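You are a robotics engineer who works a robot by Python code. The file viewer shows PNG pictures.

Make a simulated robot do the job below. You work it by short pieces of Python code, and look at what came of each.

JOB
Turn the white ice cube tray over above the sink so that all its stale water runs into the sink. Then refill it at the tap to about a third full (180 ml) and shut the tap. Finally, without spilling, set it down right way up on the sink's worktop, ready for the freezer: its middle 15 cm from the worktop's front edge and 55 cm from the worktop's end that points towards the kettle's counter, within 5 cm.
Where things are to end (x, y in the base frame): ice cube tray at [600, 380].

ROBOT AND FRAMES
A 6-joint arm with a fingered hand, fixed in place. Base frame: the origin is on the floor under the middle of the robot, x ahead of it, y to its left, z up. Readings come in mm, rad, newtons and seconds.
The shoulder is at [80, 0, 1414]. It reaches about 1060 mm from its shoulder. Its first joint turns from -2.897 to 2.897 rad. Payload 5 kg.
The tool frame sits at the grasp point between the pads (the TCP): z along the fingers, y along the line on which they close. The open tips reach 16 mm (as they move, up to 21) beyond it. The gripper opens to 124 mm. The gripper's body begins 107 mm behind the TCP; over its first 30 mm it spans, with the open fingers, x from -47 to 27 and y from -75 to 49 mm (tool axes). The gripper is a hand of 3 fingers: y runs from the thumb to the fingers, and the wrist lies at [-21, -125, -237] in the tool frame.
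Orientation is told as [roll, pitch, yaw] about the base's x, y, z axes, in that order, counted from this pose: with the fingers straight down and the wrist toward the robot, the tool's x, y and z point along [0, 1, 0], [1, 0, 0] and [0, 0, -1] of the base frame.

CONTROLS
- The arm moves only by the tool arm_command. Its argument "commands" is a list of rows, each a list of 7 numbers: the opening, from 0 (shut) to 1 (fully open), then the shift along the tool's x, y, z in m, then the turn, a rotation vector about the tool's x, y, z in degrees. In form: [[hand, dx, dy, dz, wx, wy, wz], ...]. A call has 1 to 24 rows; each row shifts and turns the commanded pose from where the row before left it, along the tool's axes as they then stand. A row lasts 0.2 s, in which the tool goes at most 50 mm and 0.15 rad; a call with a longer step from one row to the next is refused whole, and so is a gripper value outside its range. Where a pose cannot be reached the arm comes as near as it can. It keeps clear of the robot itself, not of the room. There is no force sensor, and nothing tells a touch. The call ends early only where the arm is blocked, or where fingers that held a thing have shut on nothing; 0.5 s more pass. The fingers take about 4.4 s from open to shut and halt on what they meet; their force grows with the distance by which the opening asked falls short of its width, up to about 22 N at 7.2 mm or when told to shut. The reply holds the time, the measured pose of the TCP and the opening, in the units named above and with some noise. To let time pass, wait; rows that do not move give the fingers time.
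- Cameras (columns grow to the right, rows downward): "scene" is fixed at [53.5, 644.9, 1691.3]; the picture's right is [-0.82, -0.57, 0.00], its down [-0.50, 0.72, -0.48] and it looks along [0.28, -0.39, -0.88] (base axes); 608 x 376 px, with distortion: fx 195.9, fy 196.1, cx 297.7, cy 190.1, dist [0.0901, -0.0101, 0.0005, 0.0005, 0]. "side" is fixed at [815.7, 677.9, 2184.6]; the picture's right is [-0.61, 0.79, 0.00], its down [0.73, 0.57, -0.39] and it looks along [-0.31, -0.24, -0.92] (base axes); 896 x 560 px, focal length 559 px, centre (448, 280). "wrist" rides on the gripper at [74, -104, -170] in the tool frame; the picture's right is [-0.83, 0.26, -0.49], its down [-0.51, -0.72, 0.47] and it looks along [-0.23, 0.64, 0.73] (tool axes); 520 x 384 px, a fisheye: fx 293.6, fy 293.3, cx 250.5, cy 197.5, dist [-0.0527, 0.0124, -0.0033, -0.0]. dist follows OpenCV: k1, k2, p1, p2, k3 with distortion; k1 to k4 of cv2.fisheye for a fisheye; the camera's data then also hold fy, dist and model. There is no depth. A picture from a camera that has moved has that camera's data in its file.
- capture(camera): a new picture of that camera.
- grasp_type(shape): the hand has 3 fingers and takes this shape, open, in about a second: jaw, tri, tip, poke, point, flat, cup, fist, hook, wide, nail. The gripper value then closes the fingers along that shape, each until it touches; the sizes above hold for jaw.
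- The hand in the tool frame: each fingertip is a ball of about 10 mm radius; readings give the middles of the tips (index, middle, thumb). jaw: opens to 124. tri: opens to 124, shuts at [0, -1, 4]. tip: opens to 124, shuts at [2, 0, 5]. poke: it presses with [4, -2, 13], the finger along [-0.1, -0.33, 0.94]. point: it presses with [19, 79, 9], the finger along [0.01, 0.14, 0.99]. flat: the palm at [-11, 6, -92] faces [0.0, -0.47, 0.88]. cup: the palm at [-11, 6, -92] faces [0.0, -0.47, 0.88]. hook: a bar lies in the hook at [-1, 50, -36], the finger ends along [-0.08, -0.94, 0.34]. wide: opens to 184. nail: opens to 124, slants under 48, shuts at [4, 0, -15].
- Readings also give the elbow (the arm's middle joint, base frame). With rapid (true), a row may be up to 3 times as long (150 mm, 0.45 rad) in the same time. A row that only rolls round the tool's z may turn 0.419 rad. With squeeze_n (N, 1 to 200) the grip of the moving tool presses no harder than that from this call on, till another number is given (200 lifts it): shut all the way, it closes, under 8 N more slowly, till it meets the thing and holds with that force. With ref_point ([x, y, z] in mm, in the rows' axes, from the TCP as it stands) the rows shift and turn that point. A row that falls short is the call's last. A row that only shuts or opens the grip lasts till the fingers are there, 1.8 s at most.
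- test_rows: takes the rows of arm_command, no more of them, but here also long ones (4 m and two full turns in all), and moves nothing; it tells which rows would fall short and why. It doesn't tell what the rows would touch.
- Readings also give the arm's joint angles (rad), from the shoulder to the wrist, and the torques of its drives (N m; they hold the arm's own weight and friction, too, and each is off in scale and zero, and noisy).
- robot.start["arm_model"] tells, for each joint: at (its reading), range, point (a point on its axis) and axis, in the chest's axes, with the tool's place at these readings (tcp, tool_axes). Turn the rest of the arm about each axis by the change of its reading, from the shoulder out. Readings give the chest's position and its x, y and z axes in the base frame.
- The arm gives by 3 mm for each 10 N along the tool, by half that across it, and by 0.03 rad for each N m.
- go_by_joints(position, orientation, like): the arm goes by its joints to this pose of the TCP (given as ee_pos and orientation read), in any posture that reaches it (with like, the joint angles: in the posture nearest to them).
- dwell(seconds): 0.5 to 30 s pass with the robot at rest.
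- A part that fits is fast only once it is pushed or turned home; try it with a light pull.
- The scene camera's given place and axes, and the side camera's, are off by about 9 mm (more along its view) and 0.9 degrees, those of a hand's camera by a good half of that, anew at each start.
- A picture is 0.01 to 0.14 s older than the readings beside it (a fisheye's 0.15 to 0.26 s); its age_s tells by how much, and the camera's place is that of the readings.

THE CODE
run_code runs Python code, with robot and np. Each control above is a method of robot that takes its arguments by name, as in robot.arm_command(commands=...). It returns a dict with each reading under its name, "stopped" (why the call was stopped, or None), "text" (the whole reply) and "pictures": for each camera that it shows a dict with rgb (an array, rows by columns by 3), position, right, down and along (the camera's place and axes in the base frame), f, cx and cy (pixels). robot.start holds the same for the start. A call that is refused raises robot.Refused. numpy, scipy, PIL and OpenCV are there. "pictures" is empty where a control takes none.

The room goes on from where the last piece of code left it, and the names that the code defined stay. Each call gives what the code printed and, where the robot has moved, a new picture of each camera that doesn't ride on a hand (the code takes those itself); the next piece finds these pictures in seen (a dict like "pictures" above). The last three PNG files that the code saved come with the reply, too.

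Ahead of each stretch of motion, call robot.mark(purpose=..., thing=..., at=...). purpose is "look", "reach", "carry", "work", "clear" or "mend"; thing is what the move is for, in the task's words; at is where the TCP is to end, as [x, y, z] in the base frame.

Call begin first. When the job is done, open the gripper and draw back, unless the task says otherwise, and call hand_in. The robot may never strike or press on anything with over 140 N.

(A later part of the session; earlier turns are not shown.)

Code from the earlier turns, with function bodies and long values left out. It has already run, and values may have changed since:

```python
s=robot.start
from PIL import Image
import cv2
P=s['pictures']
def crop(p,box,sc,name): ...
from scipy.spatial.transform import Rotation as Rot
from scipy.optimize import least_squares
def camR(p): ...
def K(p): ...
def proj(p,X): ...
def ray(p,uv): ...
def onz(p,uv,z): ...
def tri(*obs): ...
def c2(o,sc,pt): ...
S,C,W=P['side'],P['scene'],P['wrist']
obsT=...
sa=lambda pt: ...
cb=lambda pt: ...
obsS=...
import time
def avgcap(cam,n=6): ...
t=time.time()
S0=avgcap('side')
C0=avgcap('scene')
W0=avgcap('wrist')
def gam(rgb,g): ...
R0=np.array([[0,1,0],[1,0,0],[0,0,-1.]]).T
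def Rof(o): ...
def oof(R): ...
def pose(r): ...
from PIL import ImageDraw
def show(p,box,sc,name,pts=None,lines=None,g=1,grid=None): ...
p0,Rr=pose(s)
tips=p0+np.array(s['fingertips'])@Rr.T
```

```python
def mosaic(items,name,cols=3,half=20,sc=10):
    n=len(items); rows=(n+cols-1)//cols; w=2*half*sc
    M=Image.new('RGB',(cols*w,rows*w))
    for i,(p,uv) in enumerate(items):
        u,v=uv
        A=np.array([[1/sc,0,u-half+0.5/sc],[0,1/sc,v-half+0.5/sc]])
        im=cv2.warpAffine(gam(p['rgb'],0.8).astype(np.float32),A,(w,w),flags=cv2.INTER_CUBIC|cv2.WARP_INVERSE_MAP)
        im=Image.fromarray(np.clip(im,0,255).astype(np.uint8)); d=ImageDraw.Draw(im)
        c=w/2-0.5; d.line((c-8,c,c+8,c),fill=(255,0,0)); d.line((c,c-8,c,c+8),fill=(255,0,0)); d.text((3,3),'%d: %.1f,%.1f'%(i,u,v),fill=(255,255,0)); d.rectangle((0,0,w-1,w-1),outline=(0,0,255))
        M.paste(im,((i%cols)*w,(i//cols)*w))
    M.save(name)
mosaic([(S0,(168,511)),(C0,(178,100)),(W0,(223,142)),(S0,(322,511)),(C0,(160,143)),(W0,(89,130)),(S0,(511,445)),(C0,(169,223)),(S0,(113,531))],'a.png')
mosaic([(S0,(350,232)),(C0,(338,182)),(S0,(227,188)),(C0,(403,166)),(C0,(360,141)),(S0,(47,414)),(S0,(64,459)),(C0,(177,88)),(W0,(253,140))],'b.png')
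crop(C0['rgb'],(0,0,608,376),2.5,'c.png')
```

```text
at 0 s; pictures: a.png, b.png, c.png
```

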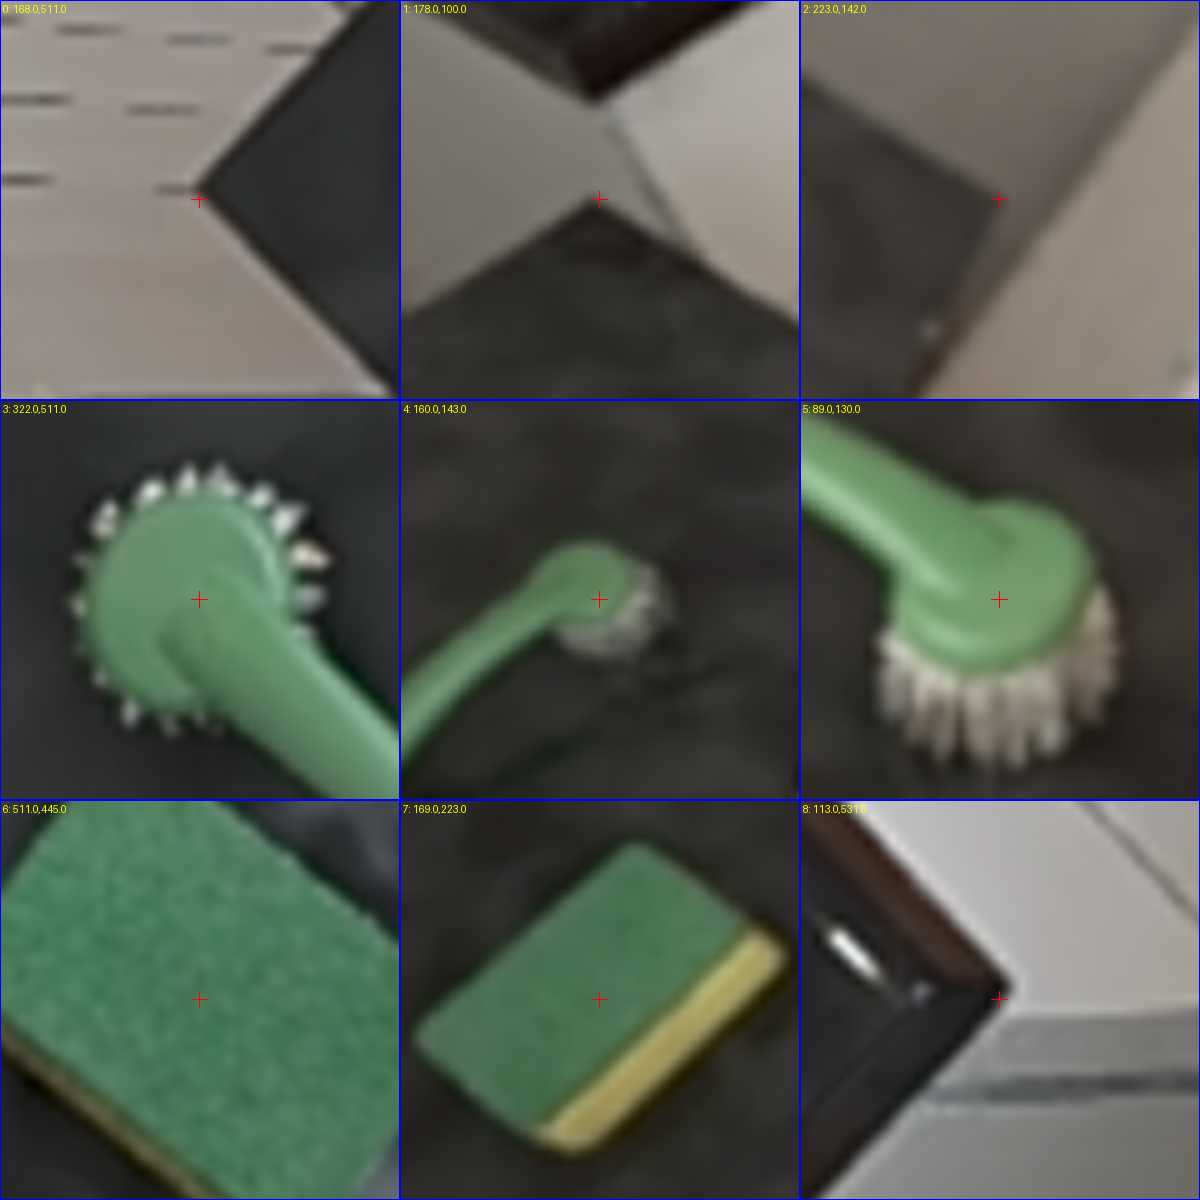

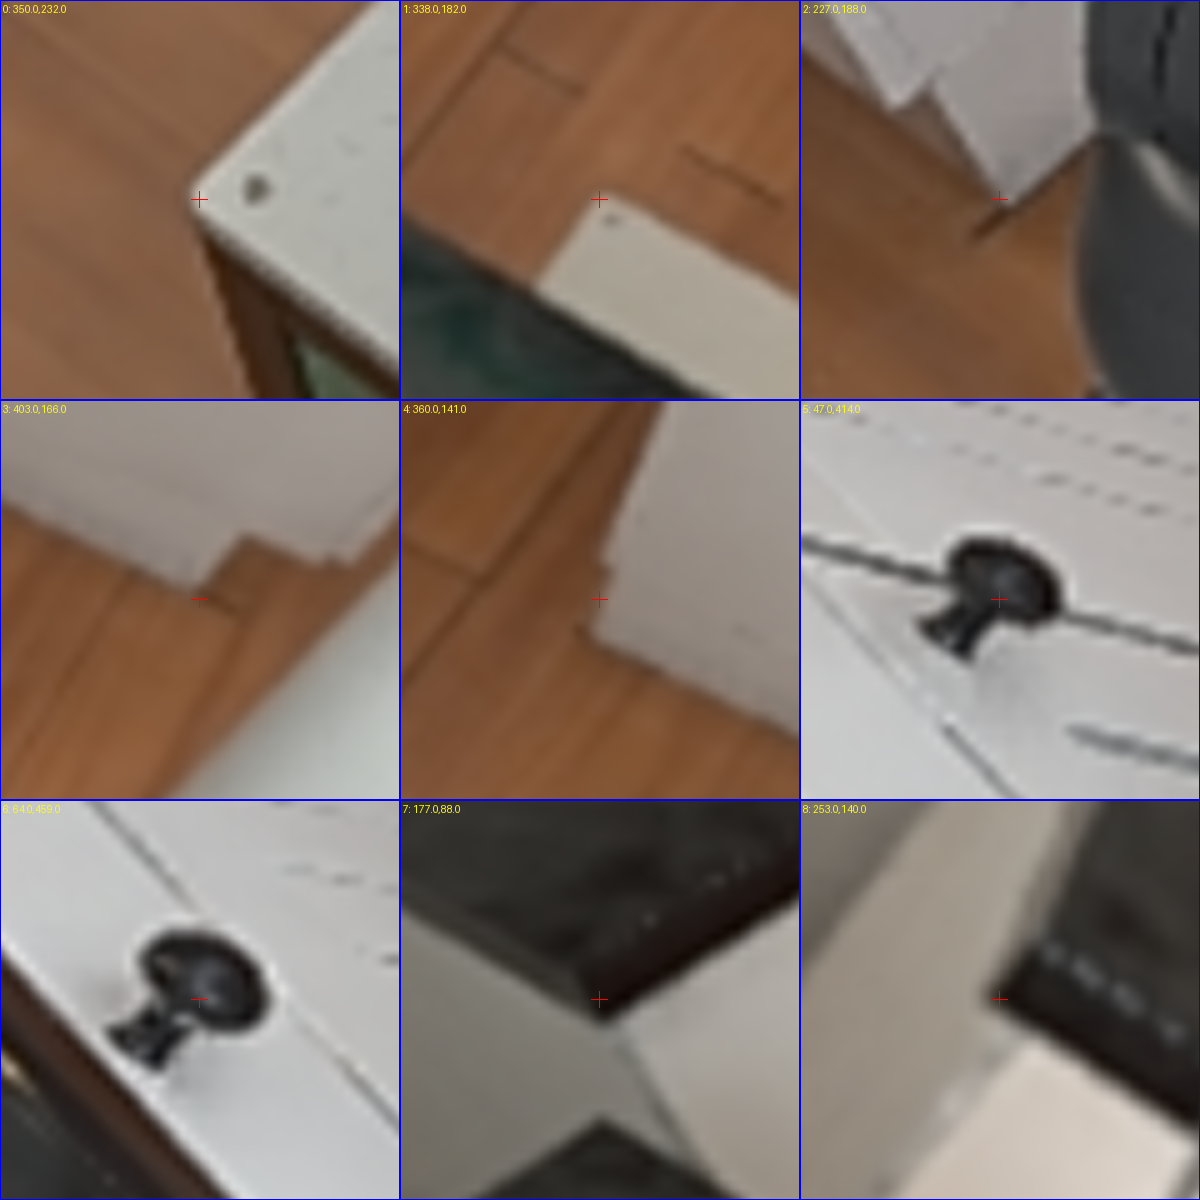

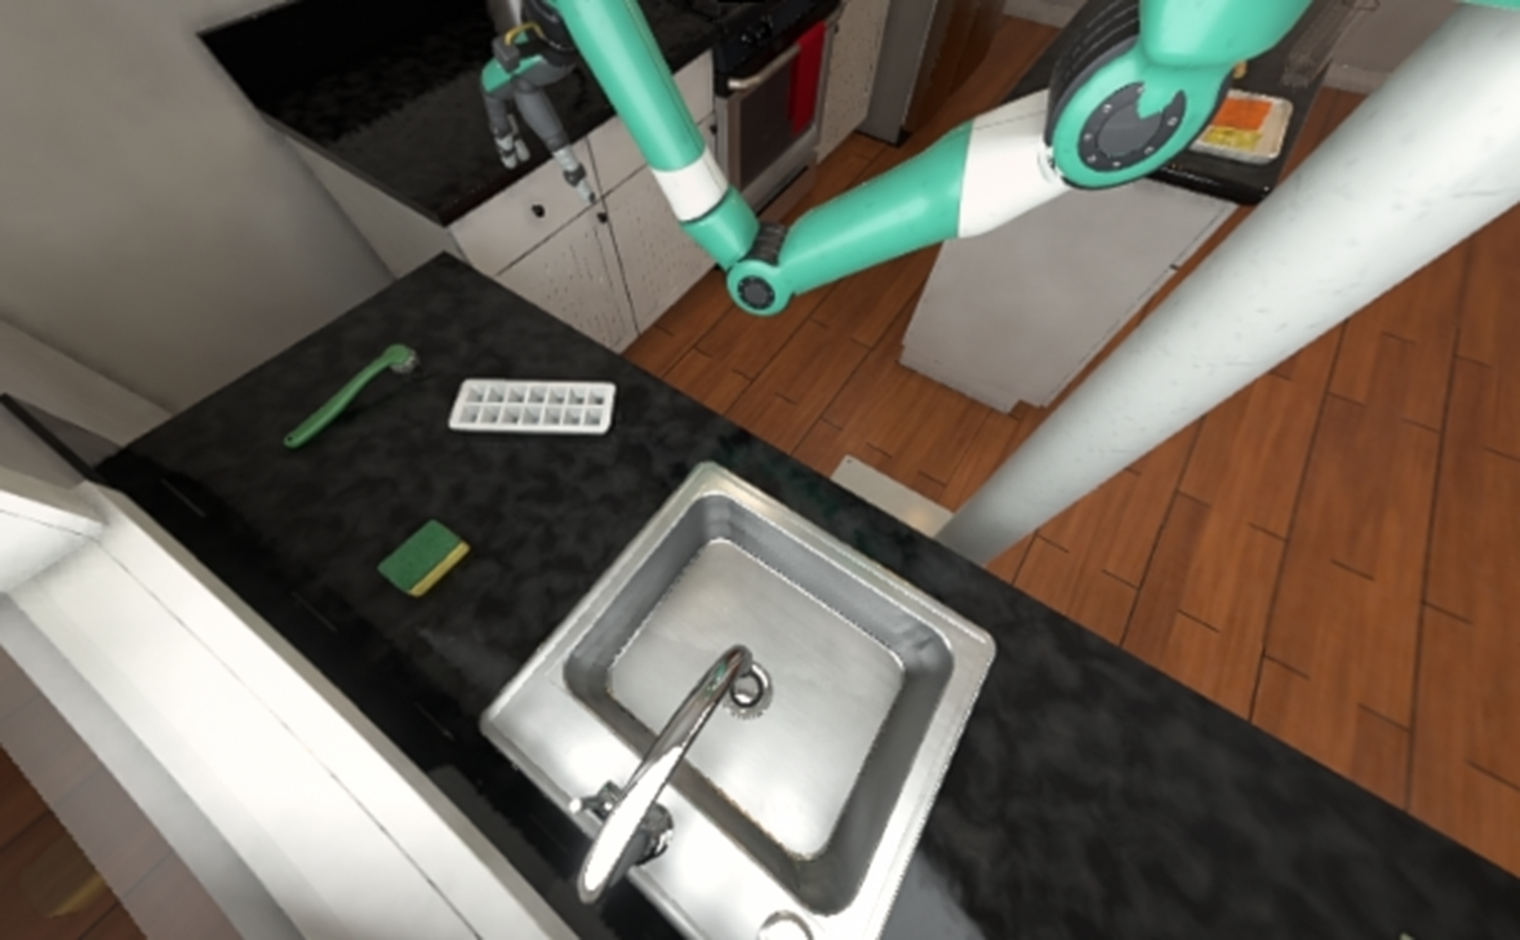

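```python
from scipy.ndimage import map_coordinates, gaussian_filter1d
def edgepts(p,a,b,n=20,w=4,z=915,t0=0.08,t1=0.92):
    A=onz(p,a,z);B=onz(p,b,z);out=[]
    for t in np.linspace(t0,t1,n):
        q=proj(p,[A+(B-A)*t,A+(B-A)*(t+0.001)]); d=q[1]-q[0]; d/=np.linalg.norm(d); nn=np.array([-d[1],d[0]])
        ss=np.arange(-w,w+.01,0.1); prof=0
        for k in (-2,-1,0,1,2):
            pp=q[0]+np.outer(ss,nn)+k*d
            prof=prof+np.array([map_coordinates(p['rgb'][:,:,c].astype(float),[pp[:,1],pp[:,0]],order=1,mode='nearest') for c in range(3)])
        g=np.linalg.norm(gaussian_filter1d(prof,6,axis=1,order=1,mode='nearest'),axis=0)
        out.append(q[0]+nn*ss[np.argmax(g)])
    return np.array(out)
cams={'S':S0,'C':C0,'W':W0}
L=[('S','yf',edgepts(S0,(168,510),(638,0))),('C','yf',edgepts(C0,(178,100),(607,350))),('W','yf',edgepts(W0,(223,142),(109,383))),
('S','xe',edgepts(S0,(168,510),(215,559),6)),('C','xe',edgepts(C0,(178,100),(50,178),10)),('W','xe',edgepts(W0,(223,142),(50,42),10)),
('S','sx1',edgepts(S0,sa((72,630))[1],sa((765,1142))[1],10,2.5)),('C','sx1',edgepts(C0,cb((560,58))[1],cb((98,600))[1],10,2.5)),
('S','sy0',edgepts(S0,sa((72,630))[1],sa((558,80))[1],10,2.5)),('C','sy0',edgepts(C0,cb((560,58))[1],cb((1155,425))[1],10,2.5)),
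('S','sx0',edgepts(S0,sa((558,80))[1],sa((890,285))[1],8,2.5,t0=0.15)),('C','sx0',edgepts(C0,cb((1155,425))[1],cb((915,1025))[1],10,2.5)),
('S','sy1',edgepts(S0,sa((765,1142))[1],sa((1215,485))[1],10,2.5)),('C','sy1',edgepts(C0,cb((98,600))[1],cb((340,838))[1],6,2.5,t0=0.2))]
known=[(tips[0],'S',c2((190,220),8,(396,878)),1),(tips[2],'S',c2((190,220),8,(822,403)),1),
(tips[0],'C',c2((165,10),10,(390,547)),.8),(tips[1],'C',c2((165,10),10,(440,520)),.8),(tips[2],'C',c2((165,10),10,(698,682)),.8),
(tips[0],'W',c2((170,120),4.5,(408,297)),2),(tips[1],'W',c2((170,120),4.5,(512,358)),2),(tips[2],'W',c2((170,120),4.5,(210,1045)),3)]
free={'corner':[('S',(167.5,510),.5),('C',(177.5,100),.5),('W',(223.4,142.2),.5)],
'brush':[('S',(321,511),1),('C',(158.6,141.5),1),('W',(88.6,128.6),1)],
'screw':[('S',(355.6,231),.4),('C',(339.1,184.1),.4)],
'isl':[('S',(227.3,189),.6),('C',(359,144.8),.6)],
'isl2':[('S',(303,121),1.5),('C',(402.3,165.6),.6)],
'k1':[('S',(47.5,412.3),.6),('C',(240.5,86.5),.6)],'k2':[('S',(64.4,457.1),.6),('C',(215,84),.6)],
'c2':[('S',(114.5,529.7),.6),('C',(177.3,90.7),.6),('W',(251.3,139.8),.6)],
'drain':[('S',sa((597,667))[1],.6),('C',cb((642,528))[1],.6)],
't1':[('S',c2((330,310),8,(507,292)),.4),('C',c2((165,135),12,(832,330)),.4),('W',c2((0,170),6,(178,915)),.4)],
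't6':[('S',c2((330,310),8,(430,922)),.4),('C',c2((165,135),12,(338,320)),.4),('W',c2((0,170),6,(164,250)),.4)],
't3':[('S',c2((330,310),8,(476,535)),.4),('C',c2((165,135),12,(636,325)),.4),('W',c2((0,170),6,(157,636)),.4)]}
for k,o in obsT.items(): free[k]=[(n,uv,1.0) for n,(p,uv) in zip('SCW',o)]
def adj(p,x):
    q=dict(p); R=camR(p); q['position']=p['position']+R.T@x[:3]
    R2=Rot.from_rotvec(np.radians(x[3:6])).as_matrix()@R; q['right'],q['down'],q['along']=R2; return q
Ln=['yf','xe','sx1','sy0','sx0','sy1']; fk=list(free)
Lc=[(c,n,np.array([camR(cams[c])@ray(cams[c],uv) for uv in pts])) for c,n,pts in L]
def res(x,verbose=False):
    cc={c:adj(cams[c],x[6*i:6*i+6]) for i,c in enumerate('SCW')}; r=[]
    for i,sg in enumerate((1,1,0.6)): r+=list(x[6*i:6*i+6]/np.array([6,6,10,.6,.6,.6])/sg)
    zt,yaw=x[18:20]; lv=dict(zip(Ln,x[20:26])); X=dict(zip(fk,x[26:].reshape(-1,3)))
    r+=[yaw/0.5,(lv['yf']-230)/5,(lv['xe']-1150)/5]
    Rz=Rot.from_euler('z',yaw,degrees=True).as_matrix()
    for c,n,dd in Lc:
        q=cc[c]; d=dd@camR(q); z=zt+(2 if n[0]=='s' else 0); t=(z-q['position'][2])/d[:,2]
        Y=(q['position']+d*t[:,None]-[600,380,0])@Rz+[600,380,0]
        e=(Y[:,0 if 'x' in n else 1]-lv[n])/(t/q['f'])/(1.2 if n[0]=='s' else 0.8); r+=list(e)
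        if verbose: print(c,n,e.round(1))
    for Xk,c,uv,sg in known:
        e=(proj(cc[c],Xk)[0]-uv); r+=list(e/sg)
        if verbose: print('known',c,e)
    for k in fk:
        es=[(proj(cc[c],X[k])[0]-uv) for c,uv,sg in free[k]]
        for e,o in zip(es,free[k]): r+=list(e/o[2])
        if verbose: print(k,X[k].round(1),np.round(es,1).tolist())
    r+=[X['isl'][2]/3,X['isl2'][2]/3,(X['corner'][2]-zt),(X['t1'][2]-X['t6'][2]),(X['t1'][2]-X['t3'][2])]
    return np.array(r)
x0=np.r_[np.zeros(18),915,0,230,1150,385,300,-170,820,np.ravel([tri(*[(cams[c],uv) for c,uv,_ in free[k]])[0] for k in fk])]
sol=least_squares(res,x0,loss='soft_l1',x_scale='jac'); xs=sol.x
res(xs,True); print(xs[:18].reshape(3,6),xs[18:26]); cov=np.linalg.inv(sol.jac.T@sol.jac); print(np.sqrt(np.diag(cov))[:26])
```

```text
S yf [ 0.1  0.3  0.9  1.4  0.2  0.3  0.1  0.3  0.2  0.1 -0.1 -0.  -0.1 -0.1 -0.  -0.1 -0.  -0.2 -0.2 -0.2]
C yf [ 0.1  0.1  0.1  0.2  0.  -0.  -0.1  0.   0.  -0.2 -0.1  0.  -0.  -0.1 -0.1 -0.1 -0.1 -0.2 -0.2 -0.2]
W yf [-1.9 -1.3 -0.6 -0.8 -1.3 -0.9 -1.3 -1.6 -1.5  0.6  1.   0.6  0.5  0.5  0.1  0.2 -0.   0.4  1.1  0.1]
S xe [-0.1 -0.1 -0.  -0.   0.   0.2]
C xe [0.  0.2 0.1 0.2 0.1 0.2 0.1 0.2 0.2 0.1]
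W xe [ 0.3  0.1  0.2 -0.   0.1 -0.3 -0.3 -0.1 -0.2 -0.2]
S sx1 [ 1.1  1.4  0.4 -0.1 -0.1 -0.2 -0.2 -0.2 -0.3 -0.2]
C sx1 [ 0.2 -0.1  0.1 -0.  -0.  -0.  -0.1 -0.2 -0.2 -0.4]
S sy0 [ 0.1  0.1  0.1 -0.   0.   0.1 -0.1 -0.2 -0.3  0.1]
C sy0 [ 0.   0.1  0.   0.1  0.2  0.  -0.2 -0.1 -0.  -0. ]
S sx0 [ 0.  -0.1 -0.  -0.  -0.  -0.1 -0.1 -0. ]
C sx0 [-0.1 -0.1 -0.1 -0.1 -0.  -0.   0.1  0.1  0.4  0.3]
S sy1 [-0.1 -0.  -0.1  0.1 -0.1 -0.2 -0.2  0.1  0.3  0.1]
C sy1 [ 0.1  0.   0.1  0.1 -0.   0.1]
known S [-0.054  0.475]
known S [-0.733 -0.191]
known C [ 0.275 -0.021]
known C [-0.063 -0.274]
known C [-0.194 -0.205]
known W [-0.298  0.905]
known W [-1.156  0.961]
known W [1.044 0.526]
corner [1151.2  218.   910.7] [[0.3, 0.2], [-0.3, -0.1], [0.4, 0.3]]
brush [951.  474.8 941.8] [[0.2, -0.1], [-0.3, 0.0], [0.3, 0.1]]
screw [ 226.5 -204.2  303.5] [[-0.0, -0.0], [-0.0, 0.0]]
isl [ 333.  -946.3   -0.1] [[0.0, -0.1], [-0.3, 0.1]]
isl2 [-151.8 -944.     0.2] [[-0.4, 0.9], [0.2, 0.1]]
k1 [1255.5 -310.   660.1] [[-0.0, -0.0], [-0.1, 0.1]]
k2 [1257.8 -107.8  787.3] [[0.0, 0.0], [0.1, -0.1]]
c2 [1252.4  150.7  883.4] [[0.3, 0.2], [-0.4, -0.0], [0.7, 0.2]]
drain [ 97.9 566.6 742. ] [[0.1, 0.1], [0.1, -0.1]]
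t1 [595.5 362.4 942.2] [[-0.2, 0.0], [-0.2, 0.0], [-0.1, 0.1]]
t6 [742.1 461.5 942.3] [[0.2, 0.0], [0.4, -0.1], [0.1, -0.1]]
t3 [654.2 401.6 942.2] [[-0.1, 0.0], [0.2, 0.0], [-0.0, -0.0]]
nf [585.4 291.  943.1] [[0.1, -0.1], [-0.2, 0.1], [0.1, 0.0]]
nb [523.7 380.3 936.9] [[-0.0, 0.4], [0.4, -0.4], [-0.1, 0.1]]
fb [751.7 533.8 942. ] [[0.5, -0.2], [0.1, -0.0], [0.5, -0.2]]
ff [811.8 444.4 944.4] [[0.3, -0.2], [-0.3, 0.3], [0.4, -0.1]]
[[ 1.872  1.555  6.415 -0.569 -0.412  0.621]
 [ 1.939  3.925 18.553  0.598 -0.424 -0.119]
 [ 6.658  1.771 -0.019 -0.461  0.138 -0.288]] [ 910.656   -0.269  218.276 1152.67   365.986  307.955 -175.245  817.471]
[4.227 4.128 6.544 0.201 0.224 0.229 3.914 3.894 6.049 0.174 0.193 0.228 1.47  1.629 2.151 0.231 0.218 0.221 3.005 0.251 1.738 3.106 3.016 1.995
 7.112 4.557]
at 0 s; pictures: none, as the robot has not moved
```

```python
cal={'side':xs[0:6].copy(),'scene':xs[6:12].copy(),'wrist':xs[12:18].copy()}
Sc,Cc,Wc=adj(S0,cal['side']),adj(C0,cal['scene']),adj(W0,cal['wrist'])
def rect(p,o,ex,ey,w,h,sc=2,g=1,step=50,lab=(0,0),grid=True):
    o,ex,ey=map(lambda a:np.array(a,float),(o,ex,ey))
    uu,vv=np.meshgrid(np.arange(int(w*sc))/sc,np.arange(int(h*sc))[::-1]/sc)
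    X=o+uu[...,None]*ex+vv[...,None]*ey; uv=proj(p,X.reshape(-1,3)).reshape(uu.shape+(2,)).astype(np.float32)
    im=cv2.remap(gam(p['rgb'],g).astype(np.float32),uv[...,0],uv[...,1],cv2.INTER_CUBIC)
    im=Image.fromarray(np.clip(im,0,255).astype(np.uint8)); d=ImageDraw.Draw(im)
    if grid:
      for a in np.arange(0,w,step):
        d.text((a*sc+2,2),str(int(a+lab[0])),fill=(255,0,0))
        for b in np.arange(0,h,step):
            x,y=a*sc,im.height-1-b*sc; d.line((x-3,y,x+3,y),fill=(255,0,0)); d.line((x,y-3,x,y+3),fill=(255,0,0))
      for b in np.arange(0,h,step): d.text((2,im.height-12-b*sc),str(int(b+lab[1])),fill=(255,0,0))
    return im
def hcat(ims,name):
    M=Image.new('RGB',(sum(i.width for i in ims),max(i.height for i in ims)));x=0
    for i in ims: M.paste(i,(x,0));x+=i.width
    if name: M.save(name)
    return M
def vcat(ims,name):
    M=Image.new('RGB',(max(i.width for i in ims),sum(i.height for i in ims)));y=0
    for i in ims: M.paste(i,(0,y));y+=i.height
    if name: M.save(name)
    return M
hcat([rect(p,(-200,250,913),(1,0,0),(0,1,0),600,700,1.3,lab=(-200,250)) for p in (Sc,Cc)],'a.png')
hcat([rect(p,(-200,250,742),(1,0,0),(0,1,0),600,700,1.3,lab=(-200,250)) for p in (Sc,Cc)],'b.png')
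rect(Sc,(96,500,850),(0,1,0),(0,0,1),400,500,2.2,lab=(500,850)).save('c.png')
print(tri((Sc,sa((765,410))[1]),(Cc,cb((635,480))[1])))
a_=lambda pt:(Sc,c2((620,250),12,pt)); b_=lambda pt:(Cc,c2((215,290),13,pt))
print('lever tip',tri(a_((490,550)),b_((197,417))),tri(a_((520,510)),b_((197,417))))
print('hub end',tri(a_((325,725)),b_((325,365))))
```

```text
(array([  96.9,  581.1, 1114.6]), [1.7, 1.7])
lever tip (array([ 167.5,  773.6, 1055.6]), [2.0, 2.0]) (array([ 165. ,  771.9, 1068.4]), [0.9, 0.9])
hub end (array([166.8, 773. , 963.4]), [0.5, 0.5])
at 0 s; pictures: a.png, b.png, c.png
```

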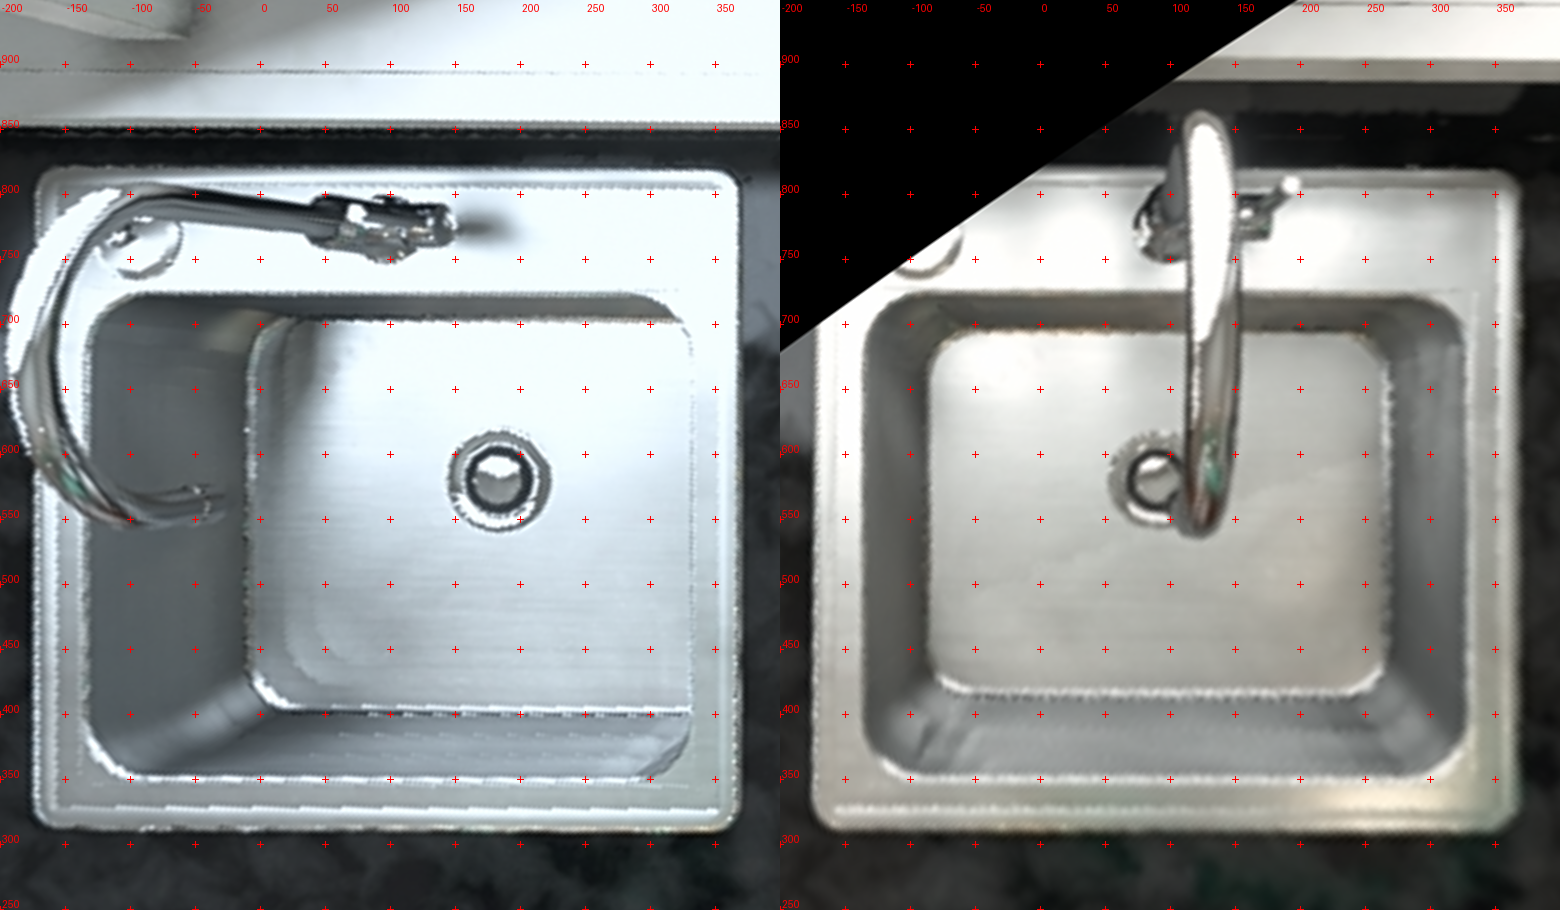

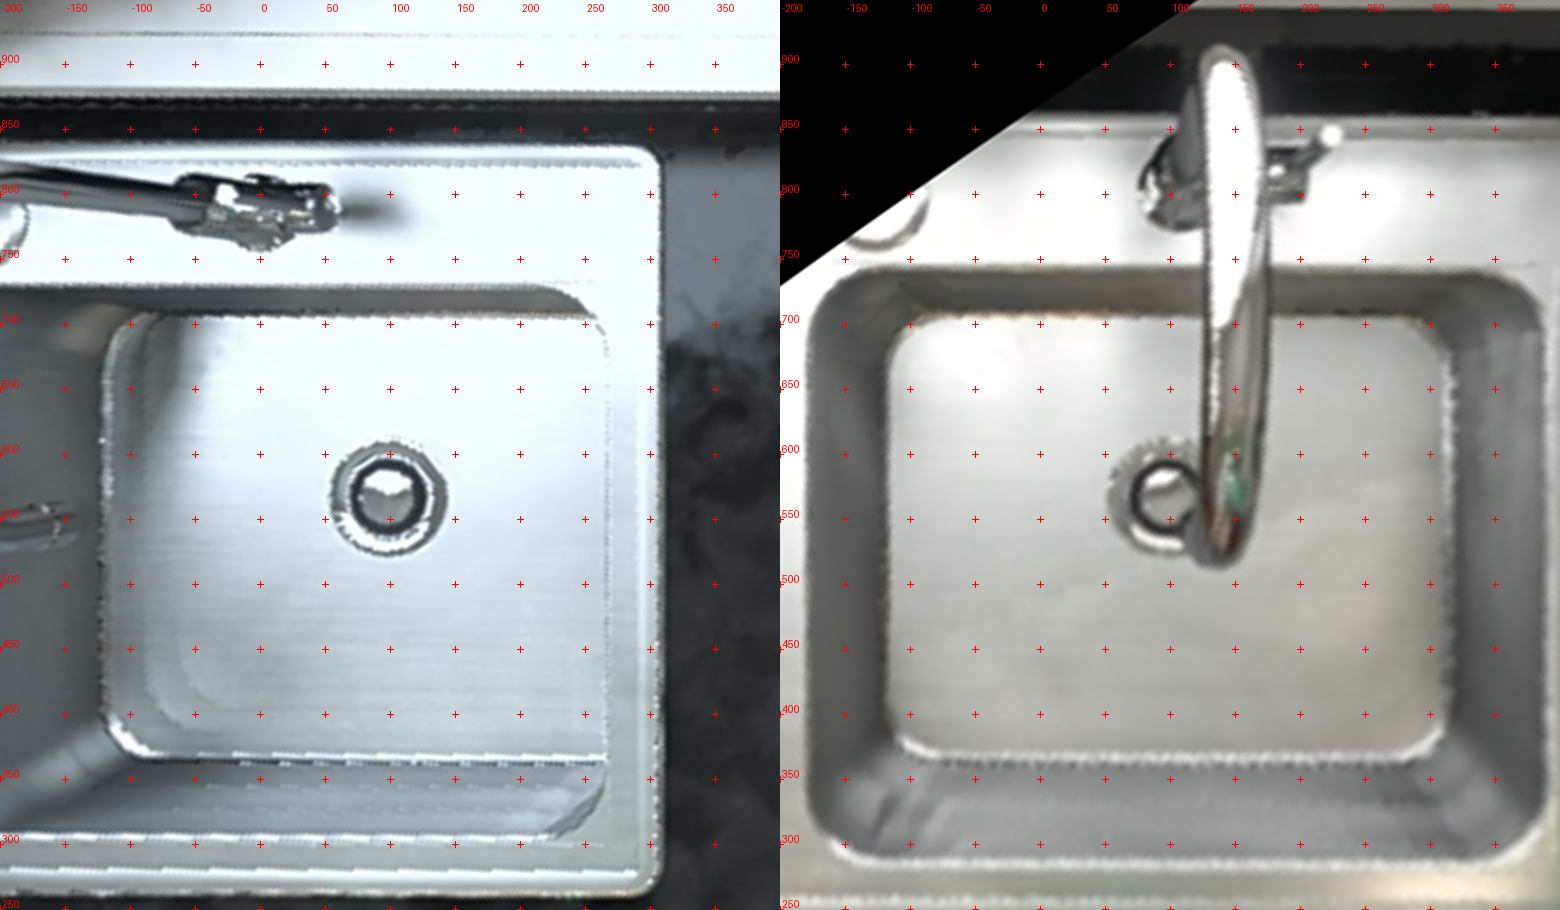

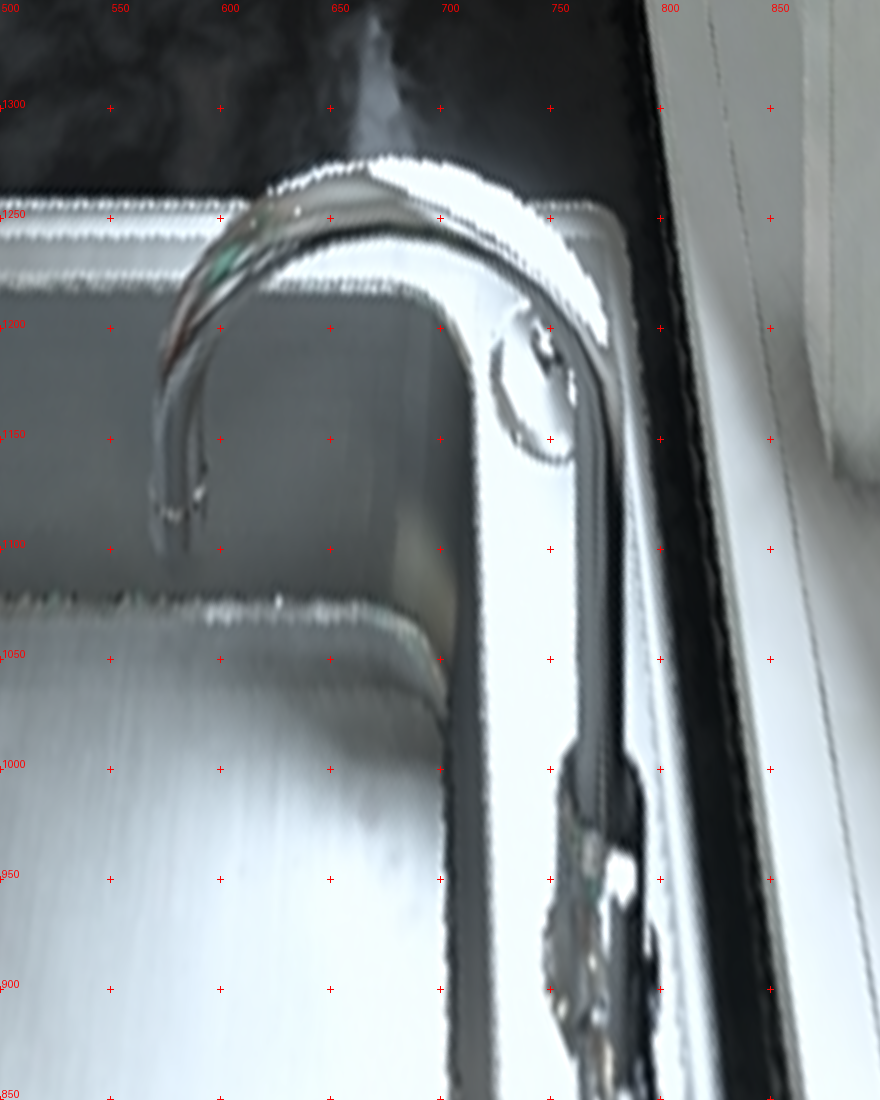

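```python
X=dict(zip(fk,xs[26:].reshape(-1,3)))
tc=(X['t1']+X['t6'])/2; tu=X['t6']-X['t1']; print(np.linalg.norm(tu)/5); tu[2]=0; tu/=np.linalg.norm(tu); tv=np.array([-tu[1],tu[0],0]); print(tc,np.degrees(np.arctan2(tu[1],tu[0])))
vcat([rect(p,tc-150*tu-70*tv,tu,tv,300,140,4,g=1.5,step=10,lab=(-150,-70),grid=False) for p in (Sc,Wc,Cc)],'a.png')
```

```text
35.39254945655223
[668.791 411.938 942.238] 34.07143608801404
at 0 s; pictures: a.png
```

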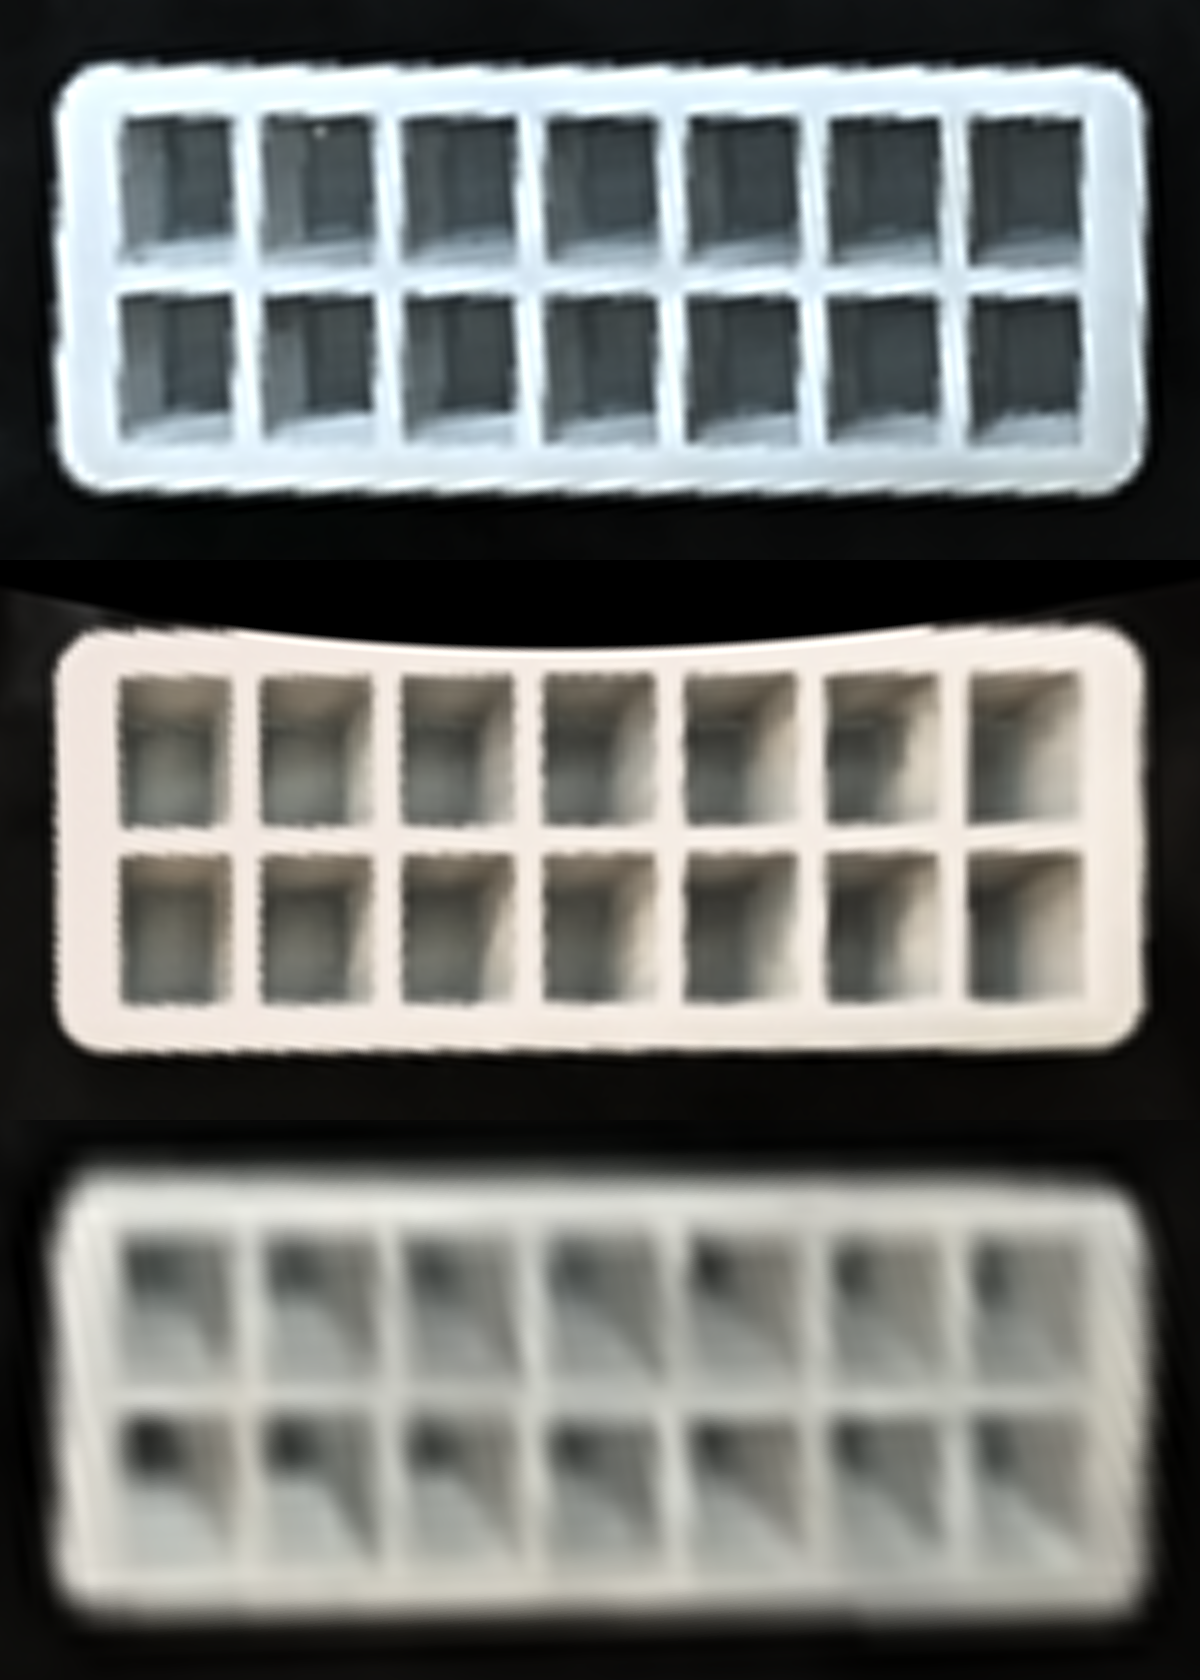

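```python
am=s['arm_model']; chest=np.array([0,0,1413.5])
q_at=np.array(am['at']); rng=np.array(am['range']); PT=np.array(am['point'])+chest; AX=np.array(am['axis']); 
AX=np.array([a/np.linalg.norm(a) if np.linalg.norm(a)>0 else a for a in AX]); tcp0=np.array(am['tcp'])+chest; Rt0=np.array(am['tool_axes']).T
u_,_,v_=np.linalg.svd(Rt0); Rt0=u_@v_
J=[0,1,3,4,5,6]
def rodr(a,t):
    Kk=np.array([[0,-a[2],a[1]],[a[2],0,-a[0]],[-a[1],a[0],0]]); return np.eye(3)+np.sin(t)*Kk+(1-np.cos(t))*Kk@Kk
def fkin(q):
    R=np.eye(3);t=np.zeros(3);pts=[];axs=[]
    for i in range(7):
        pts.append(R@PT[i]+t);axs.append(R@AX[i])
        if i==2: continue
        Ri=rodr(AX[i],q[i]-q_at[i]); t=t+R@(PT[i]-Ri@PT[i]); R=R@Ri
    return R@tcp0+t,R@Rt0,np.array(pts),np.array(axs)
def ik(p,R,q0,it=60,clip=False):
    q=np.array(q0,float)
    for k in range(it):
        pp,RR,pts,axs=fkin(q); e=np.r_[(p-pp)/300,Rot.from_matrix(R@RR.T).as_rotvec()]
        if np.linalg.norm(e)<1e-5: break
        Jm=np.vstack([np.cross(axs[J],pp-pts[J]).T/300,axs[J].T])
        dq=np.linalg.solve(Jm.T@Jm+1e-4*np.eye(6),Jm.T@e); dq*=min(1,0.4/np.abs(dq).max()); q[J]+=dq
        if clip: q=np.clip(q,rng[:,0],rng[:,1])
    return q,np.linalg.norm(e)
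def margin(q): return np.minimum(q-rng[:,0],rng[:,1]-q)[J].min()
def RZ(d): return Rot.from_euler('z',d,degrees=True).as_matrix()
def RX(d): return Rot.from_euler('x',d,degrees=True).as_matrix()
def RY(d): return Rot.from_euler('y',d,degrees=True).as_matrix()
def rep(name,p,R,q0):
    q,e=ik(np.array(p,float),R,q0); _,_,pts,_=fkin(q); print(name,q.round(2),'e %.4f m %.2f'%(e,margin(q)),'elbow',pts[3].round(),'fa',pts[4].round(),'wrist',pts[5].round()); return q
qg=rep('grasp',[669,412,933],RZ(124)@R0,q_at)
rep('pre',[669,412,1020],RZ(124)@R0,qg)
qg2=rep('grasp2',[669,412,933],RZ(-56)@R0,q_at)
for x in (40,97,150):
  for yaw in (70,90,110):
    qs=rep('sink %d %d'%(x,yaw),[x,600,764],RZ(yaw)@R0,[-1.5,.2,0,1.2,0,-.8,0])
for yaw in (90,124): rep('end',[600,375,933],RZ(yaw)@R0,qg)
for yaw in (90,120,135,150,180): rep('lever %d'%yaw,[165,772,1050],RZ(yaw)@R0,[-1.5,1,0,.8,0,-1.2,0])
```

```text
grasp [-0.44  1.16  0.    0.2   0.64 -1.5  -1.82] e 0.0003 m 0.17 elbow [ 438.  170. 1285.] fa [ 535.  216. 1222.] wrist [ 756.  320. 1171.]
pre [-0.44  1.49  0.   -0.28  0.65 -1.38 -1.9 ] e 0.0000 m -0.31 elbow [ 457.  178. 1422.] fa [ 544.  220. 1344.] wrist [ 757.  320. 1257.]
grasp2 [-0.79  0.86  0.    0.81 -0.65 -1.77  1.67] e 0.0000 m 0.24 elbow [ 320.  241. 1173.] fa [ 406.  327. 1146.] wrist [ 581.  504. 1170.]
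sink 40 70 [-1.7   0.17  0.    1.48 -0.32 -1.08  0.55] e 0.0000 m 0.92 elbow [  66.  109. 1012.] fa [ 50. 228. 981.] wrist [  17.  475. 1002.]
sink 40 90 [-1.61  0.16  0.    1.49 -0.03 -1.01  0.05] e 0.0000 m 1.00 elbow [  76.  105. 1010.] fa [ 71. 226. 981.] wrist [  61.  475. 1002.]
sink 40 110 [-1.52  0.2   0.    1.44  0.27 -1.05 -0.46] e 0.0000 m 0.96 elbow [  86.  120. 1015.] fa [ 91. 241. 984.] wrist [ 103.  490. 1002.]
sink 97 70 [-1.58  0.16  0.    1.49 -0.25 -1.05  0.42] e 0.0000 m 0.95 elbow [  79.  105. 1010.] fa [ 77. 226. 981.] wrist [  74.  475. 1002.]
sink 97 90 [-1.49  0.16  0.    1.49  0.06 -1.01 -0.09] e 0.0000 m 1.00 elbow [  89.  106. 1011.] fa [ 98. 227. 981.] wrist [ 118.  475. 1002.]
sink 97 110 [-1.41  0.21  0.    1.42  0.34 -1.08 -0.59] e 0.0000 m 0.93 elbow [ 100.  125. 1017.] fa [120. 244. 985.] wrist [ 160.  490. 1001.]
sink 150 70 [-1.47  0.17  0.    1.49 -0.17 -1.03  0.29] e 0.0000 m 0.98 elbow [  91.  107. 1011.] fa [103. 227. 981.] wrist [ 127.  475. 1002.]
sink 150 90 [-1.38  0.18  0.    1.47  0.13 -1.01 -0.22] e 0.0000 m 0.99 elbow [ 102.  112. 1013.] fa [124. 230. 982.] wrist [ 171.  475. 1002.]
sink 150 110 [-1.31  0.24  0.    1.38  0.4  -1.11 -0.7 ] e 0.0000 m 0.90 elbow [ 116.  133. 1020.] fa [147. 249. 987.] wrist [ 213.  490. 1001.]
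end [-0.43  1.66  0.   -1.02  1.11 -0.66 -2.06] e 0.0000 m -1.06 elbow [ 452.  172. 1490.] fa [ 486.  188. 1372.] wrist [ 621.  250. 1170.]
end [-0.44  1.54  0.   -0.67  0.73 -1.11 -2.14] e 0.0000 m -0.71 elbow [ 457.  176. 1439.] fa [ 515.  203. 1333.] wrist [ 688.  283. 1170.]
lever 90 [-1.41  0.76  0.    1.32  0.1  -1.44 -0.14] e 0.0000 m 0.56 elbow [ 131.  312. 1142.] fa [ 151.  432. 1165.] wrist [ 186.  647. 1288.]
lever 120 [-1.33  0.87  0.    1.12  0.43 -1.5  -0.69] e 0.0000 m 0.51 elbow [ 162.  332. 1175.] fa [ 191.  452. 1187.] wrist [ 246.  675. 1287.]
lever 135 [-1.31  0.96  0.    0.94  0.55 -1.54 -0.96] e 0.0000 m 0.47 elbow [ 174.  350. 1208.] fa [ 207.  470. 1208.] wrist [ 268.  699. 1287.]
lever 150 [-1.3   1.1   0.    0.66  0.62 -1.57 -1.26] e 0.0000 m 0.44 elbow [ 184.  373. 1259.] fa [ 217.  491. 1242.] wrist [ 284.  728. 1287.]
lever 180 [-1.31  1.3   0.    0.25  0.6  -1.71 -1.8 ] e 0.1911 m 0.21 elbow [ 185.  397. 1342.] fa [ 215.  510. 1300.] wrist [ 279.  752. 1295.]
at 0 s; pictures: none, as the robot has not moved
```

```python
# column
ed=[(Sc,(444,20),1),(Sc,(444,170),1),(Sc,(491.5,20),-1),(Sc,(477,170),-1),(Cc,(380,210),1),(Cc,(500,86),1),(Cc,(400,223),-1),(Cc,(600,86),-1)]
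def f(x):
    r=[]
    for p,uv,sg in ed:
        d=ray(p,uv)[:2];d/=np.linalg.norm(d); v=x[:2]-p['position'][:2]; r.append(abs(d[0]*v[1]-d[1]*v[0])-x[2])
    return r
so=least_squares(f,[0,0,55]);print(so.x,so.fun)
def caps(a,b,r0,r1,n=5): return [np.r_[np.array(a)*(1-t)+np.array(b)*t,r0*(1-t)+r1*t] for t in np.linspace(0,1,n)]
def handS(w):
    h=w/2+10; k=w/124
    S_=caps((0,-h,3),(5,-40-22*k,-50),10,13,4)+caps((5,-40-22*k,-50),(10,-35,-110),16,22,4)
    for x in (9,-16): S_+=caps((x,h,5),(x+(4 if x>0 else -4),48+30*k,-30-10*k),10,12,4)+caps((x+(4 if x>0 else -4),48+30*k,-30-10*k),(x,48,-85),12,12,4)
    for x in (-18,10): S_+=caps((x,38,-98),(x-12,-50,-148),19,24,5)
    S_+=caps((-21,-65,-157),(-21,-125,-237),42,55,4)+caps((79,-117,-185),(10,-95,-190),28,12,4)
    return np.array(S_)
def armS(q):
    _,_,pts,axs=fkin(q)
    return np.array(caps(pts[4],pts[5],42,42,8)+caps(pts[3],pts[4],48,42,4)+caps(pts[2],pts[3],55,48,8))
def world(S_,p,R): return np.c_[p+S_[:,:3]@R.T,S_[:,3]]
def showS(p,box,sc,name,SS):
    im=show(p,box,sc,name); d=ImageDraw.Draw(im)
    for x in SS:
        u,v=(proj(p,x[:3])[0]+.5-box[:2])*sc; r=x[3]/((x[:3]-p['position'])@p['along'])*p['f']*sc
        d.ellipse((u-r,v-r,u+r,v+r),outline=(255,0,0))
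    im.save(name)
showS(Sc,(180,0,460,350),3.5,'a.png',np.vstack([world(handS(124),p0,Rr),armS(q_at)]))
crop(S0['rgb'],(520,100,896,560),2.5,'b.png')
```

```text
[-142.216    4.209   59.529] [ 1.799 -1.022 -0.545  1.261 -5.502  4.708  2.669 -3.368]
at 0 s; pictures: a.png, b.png
```

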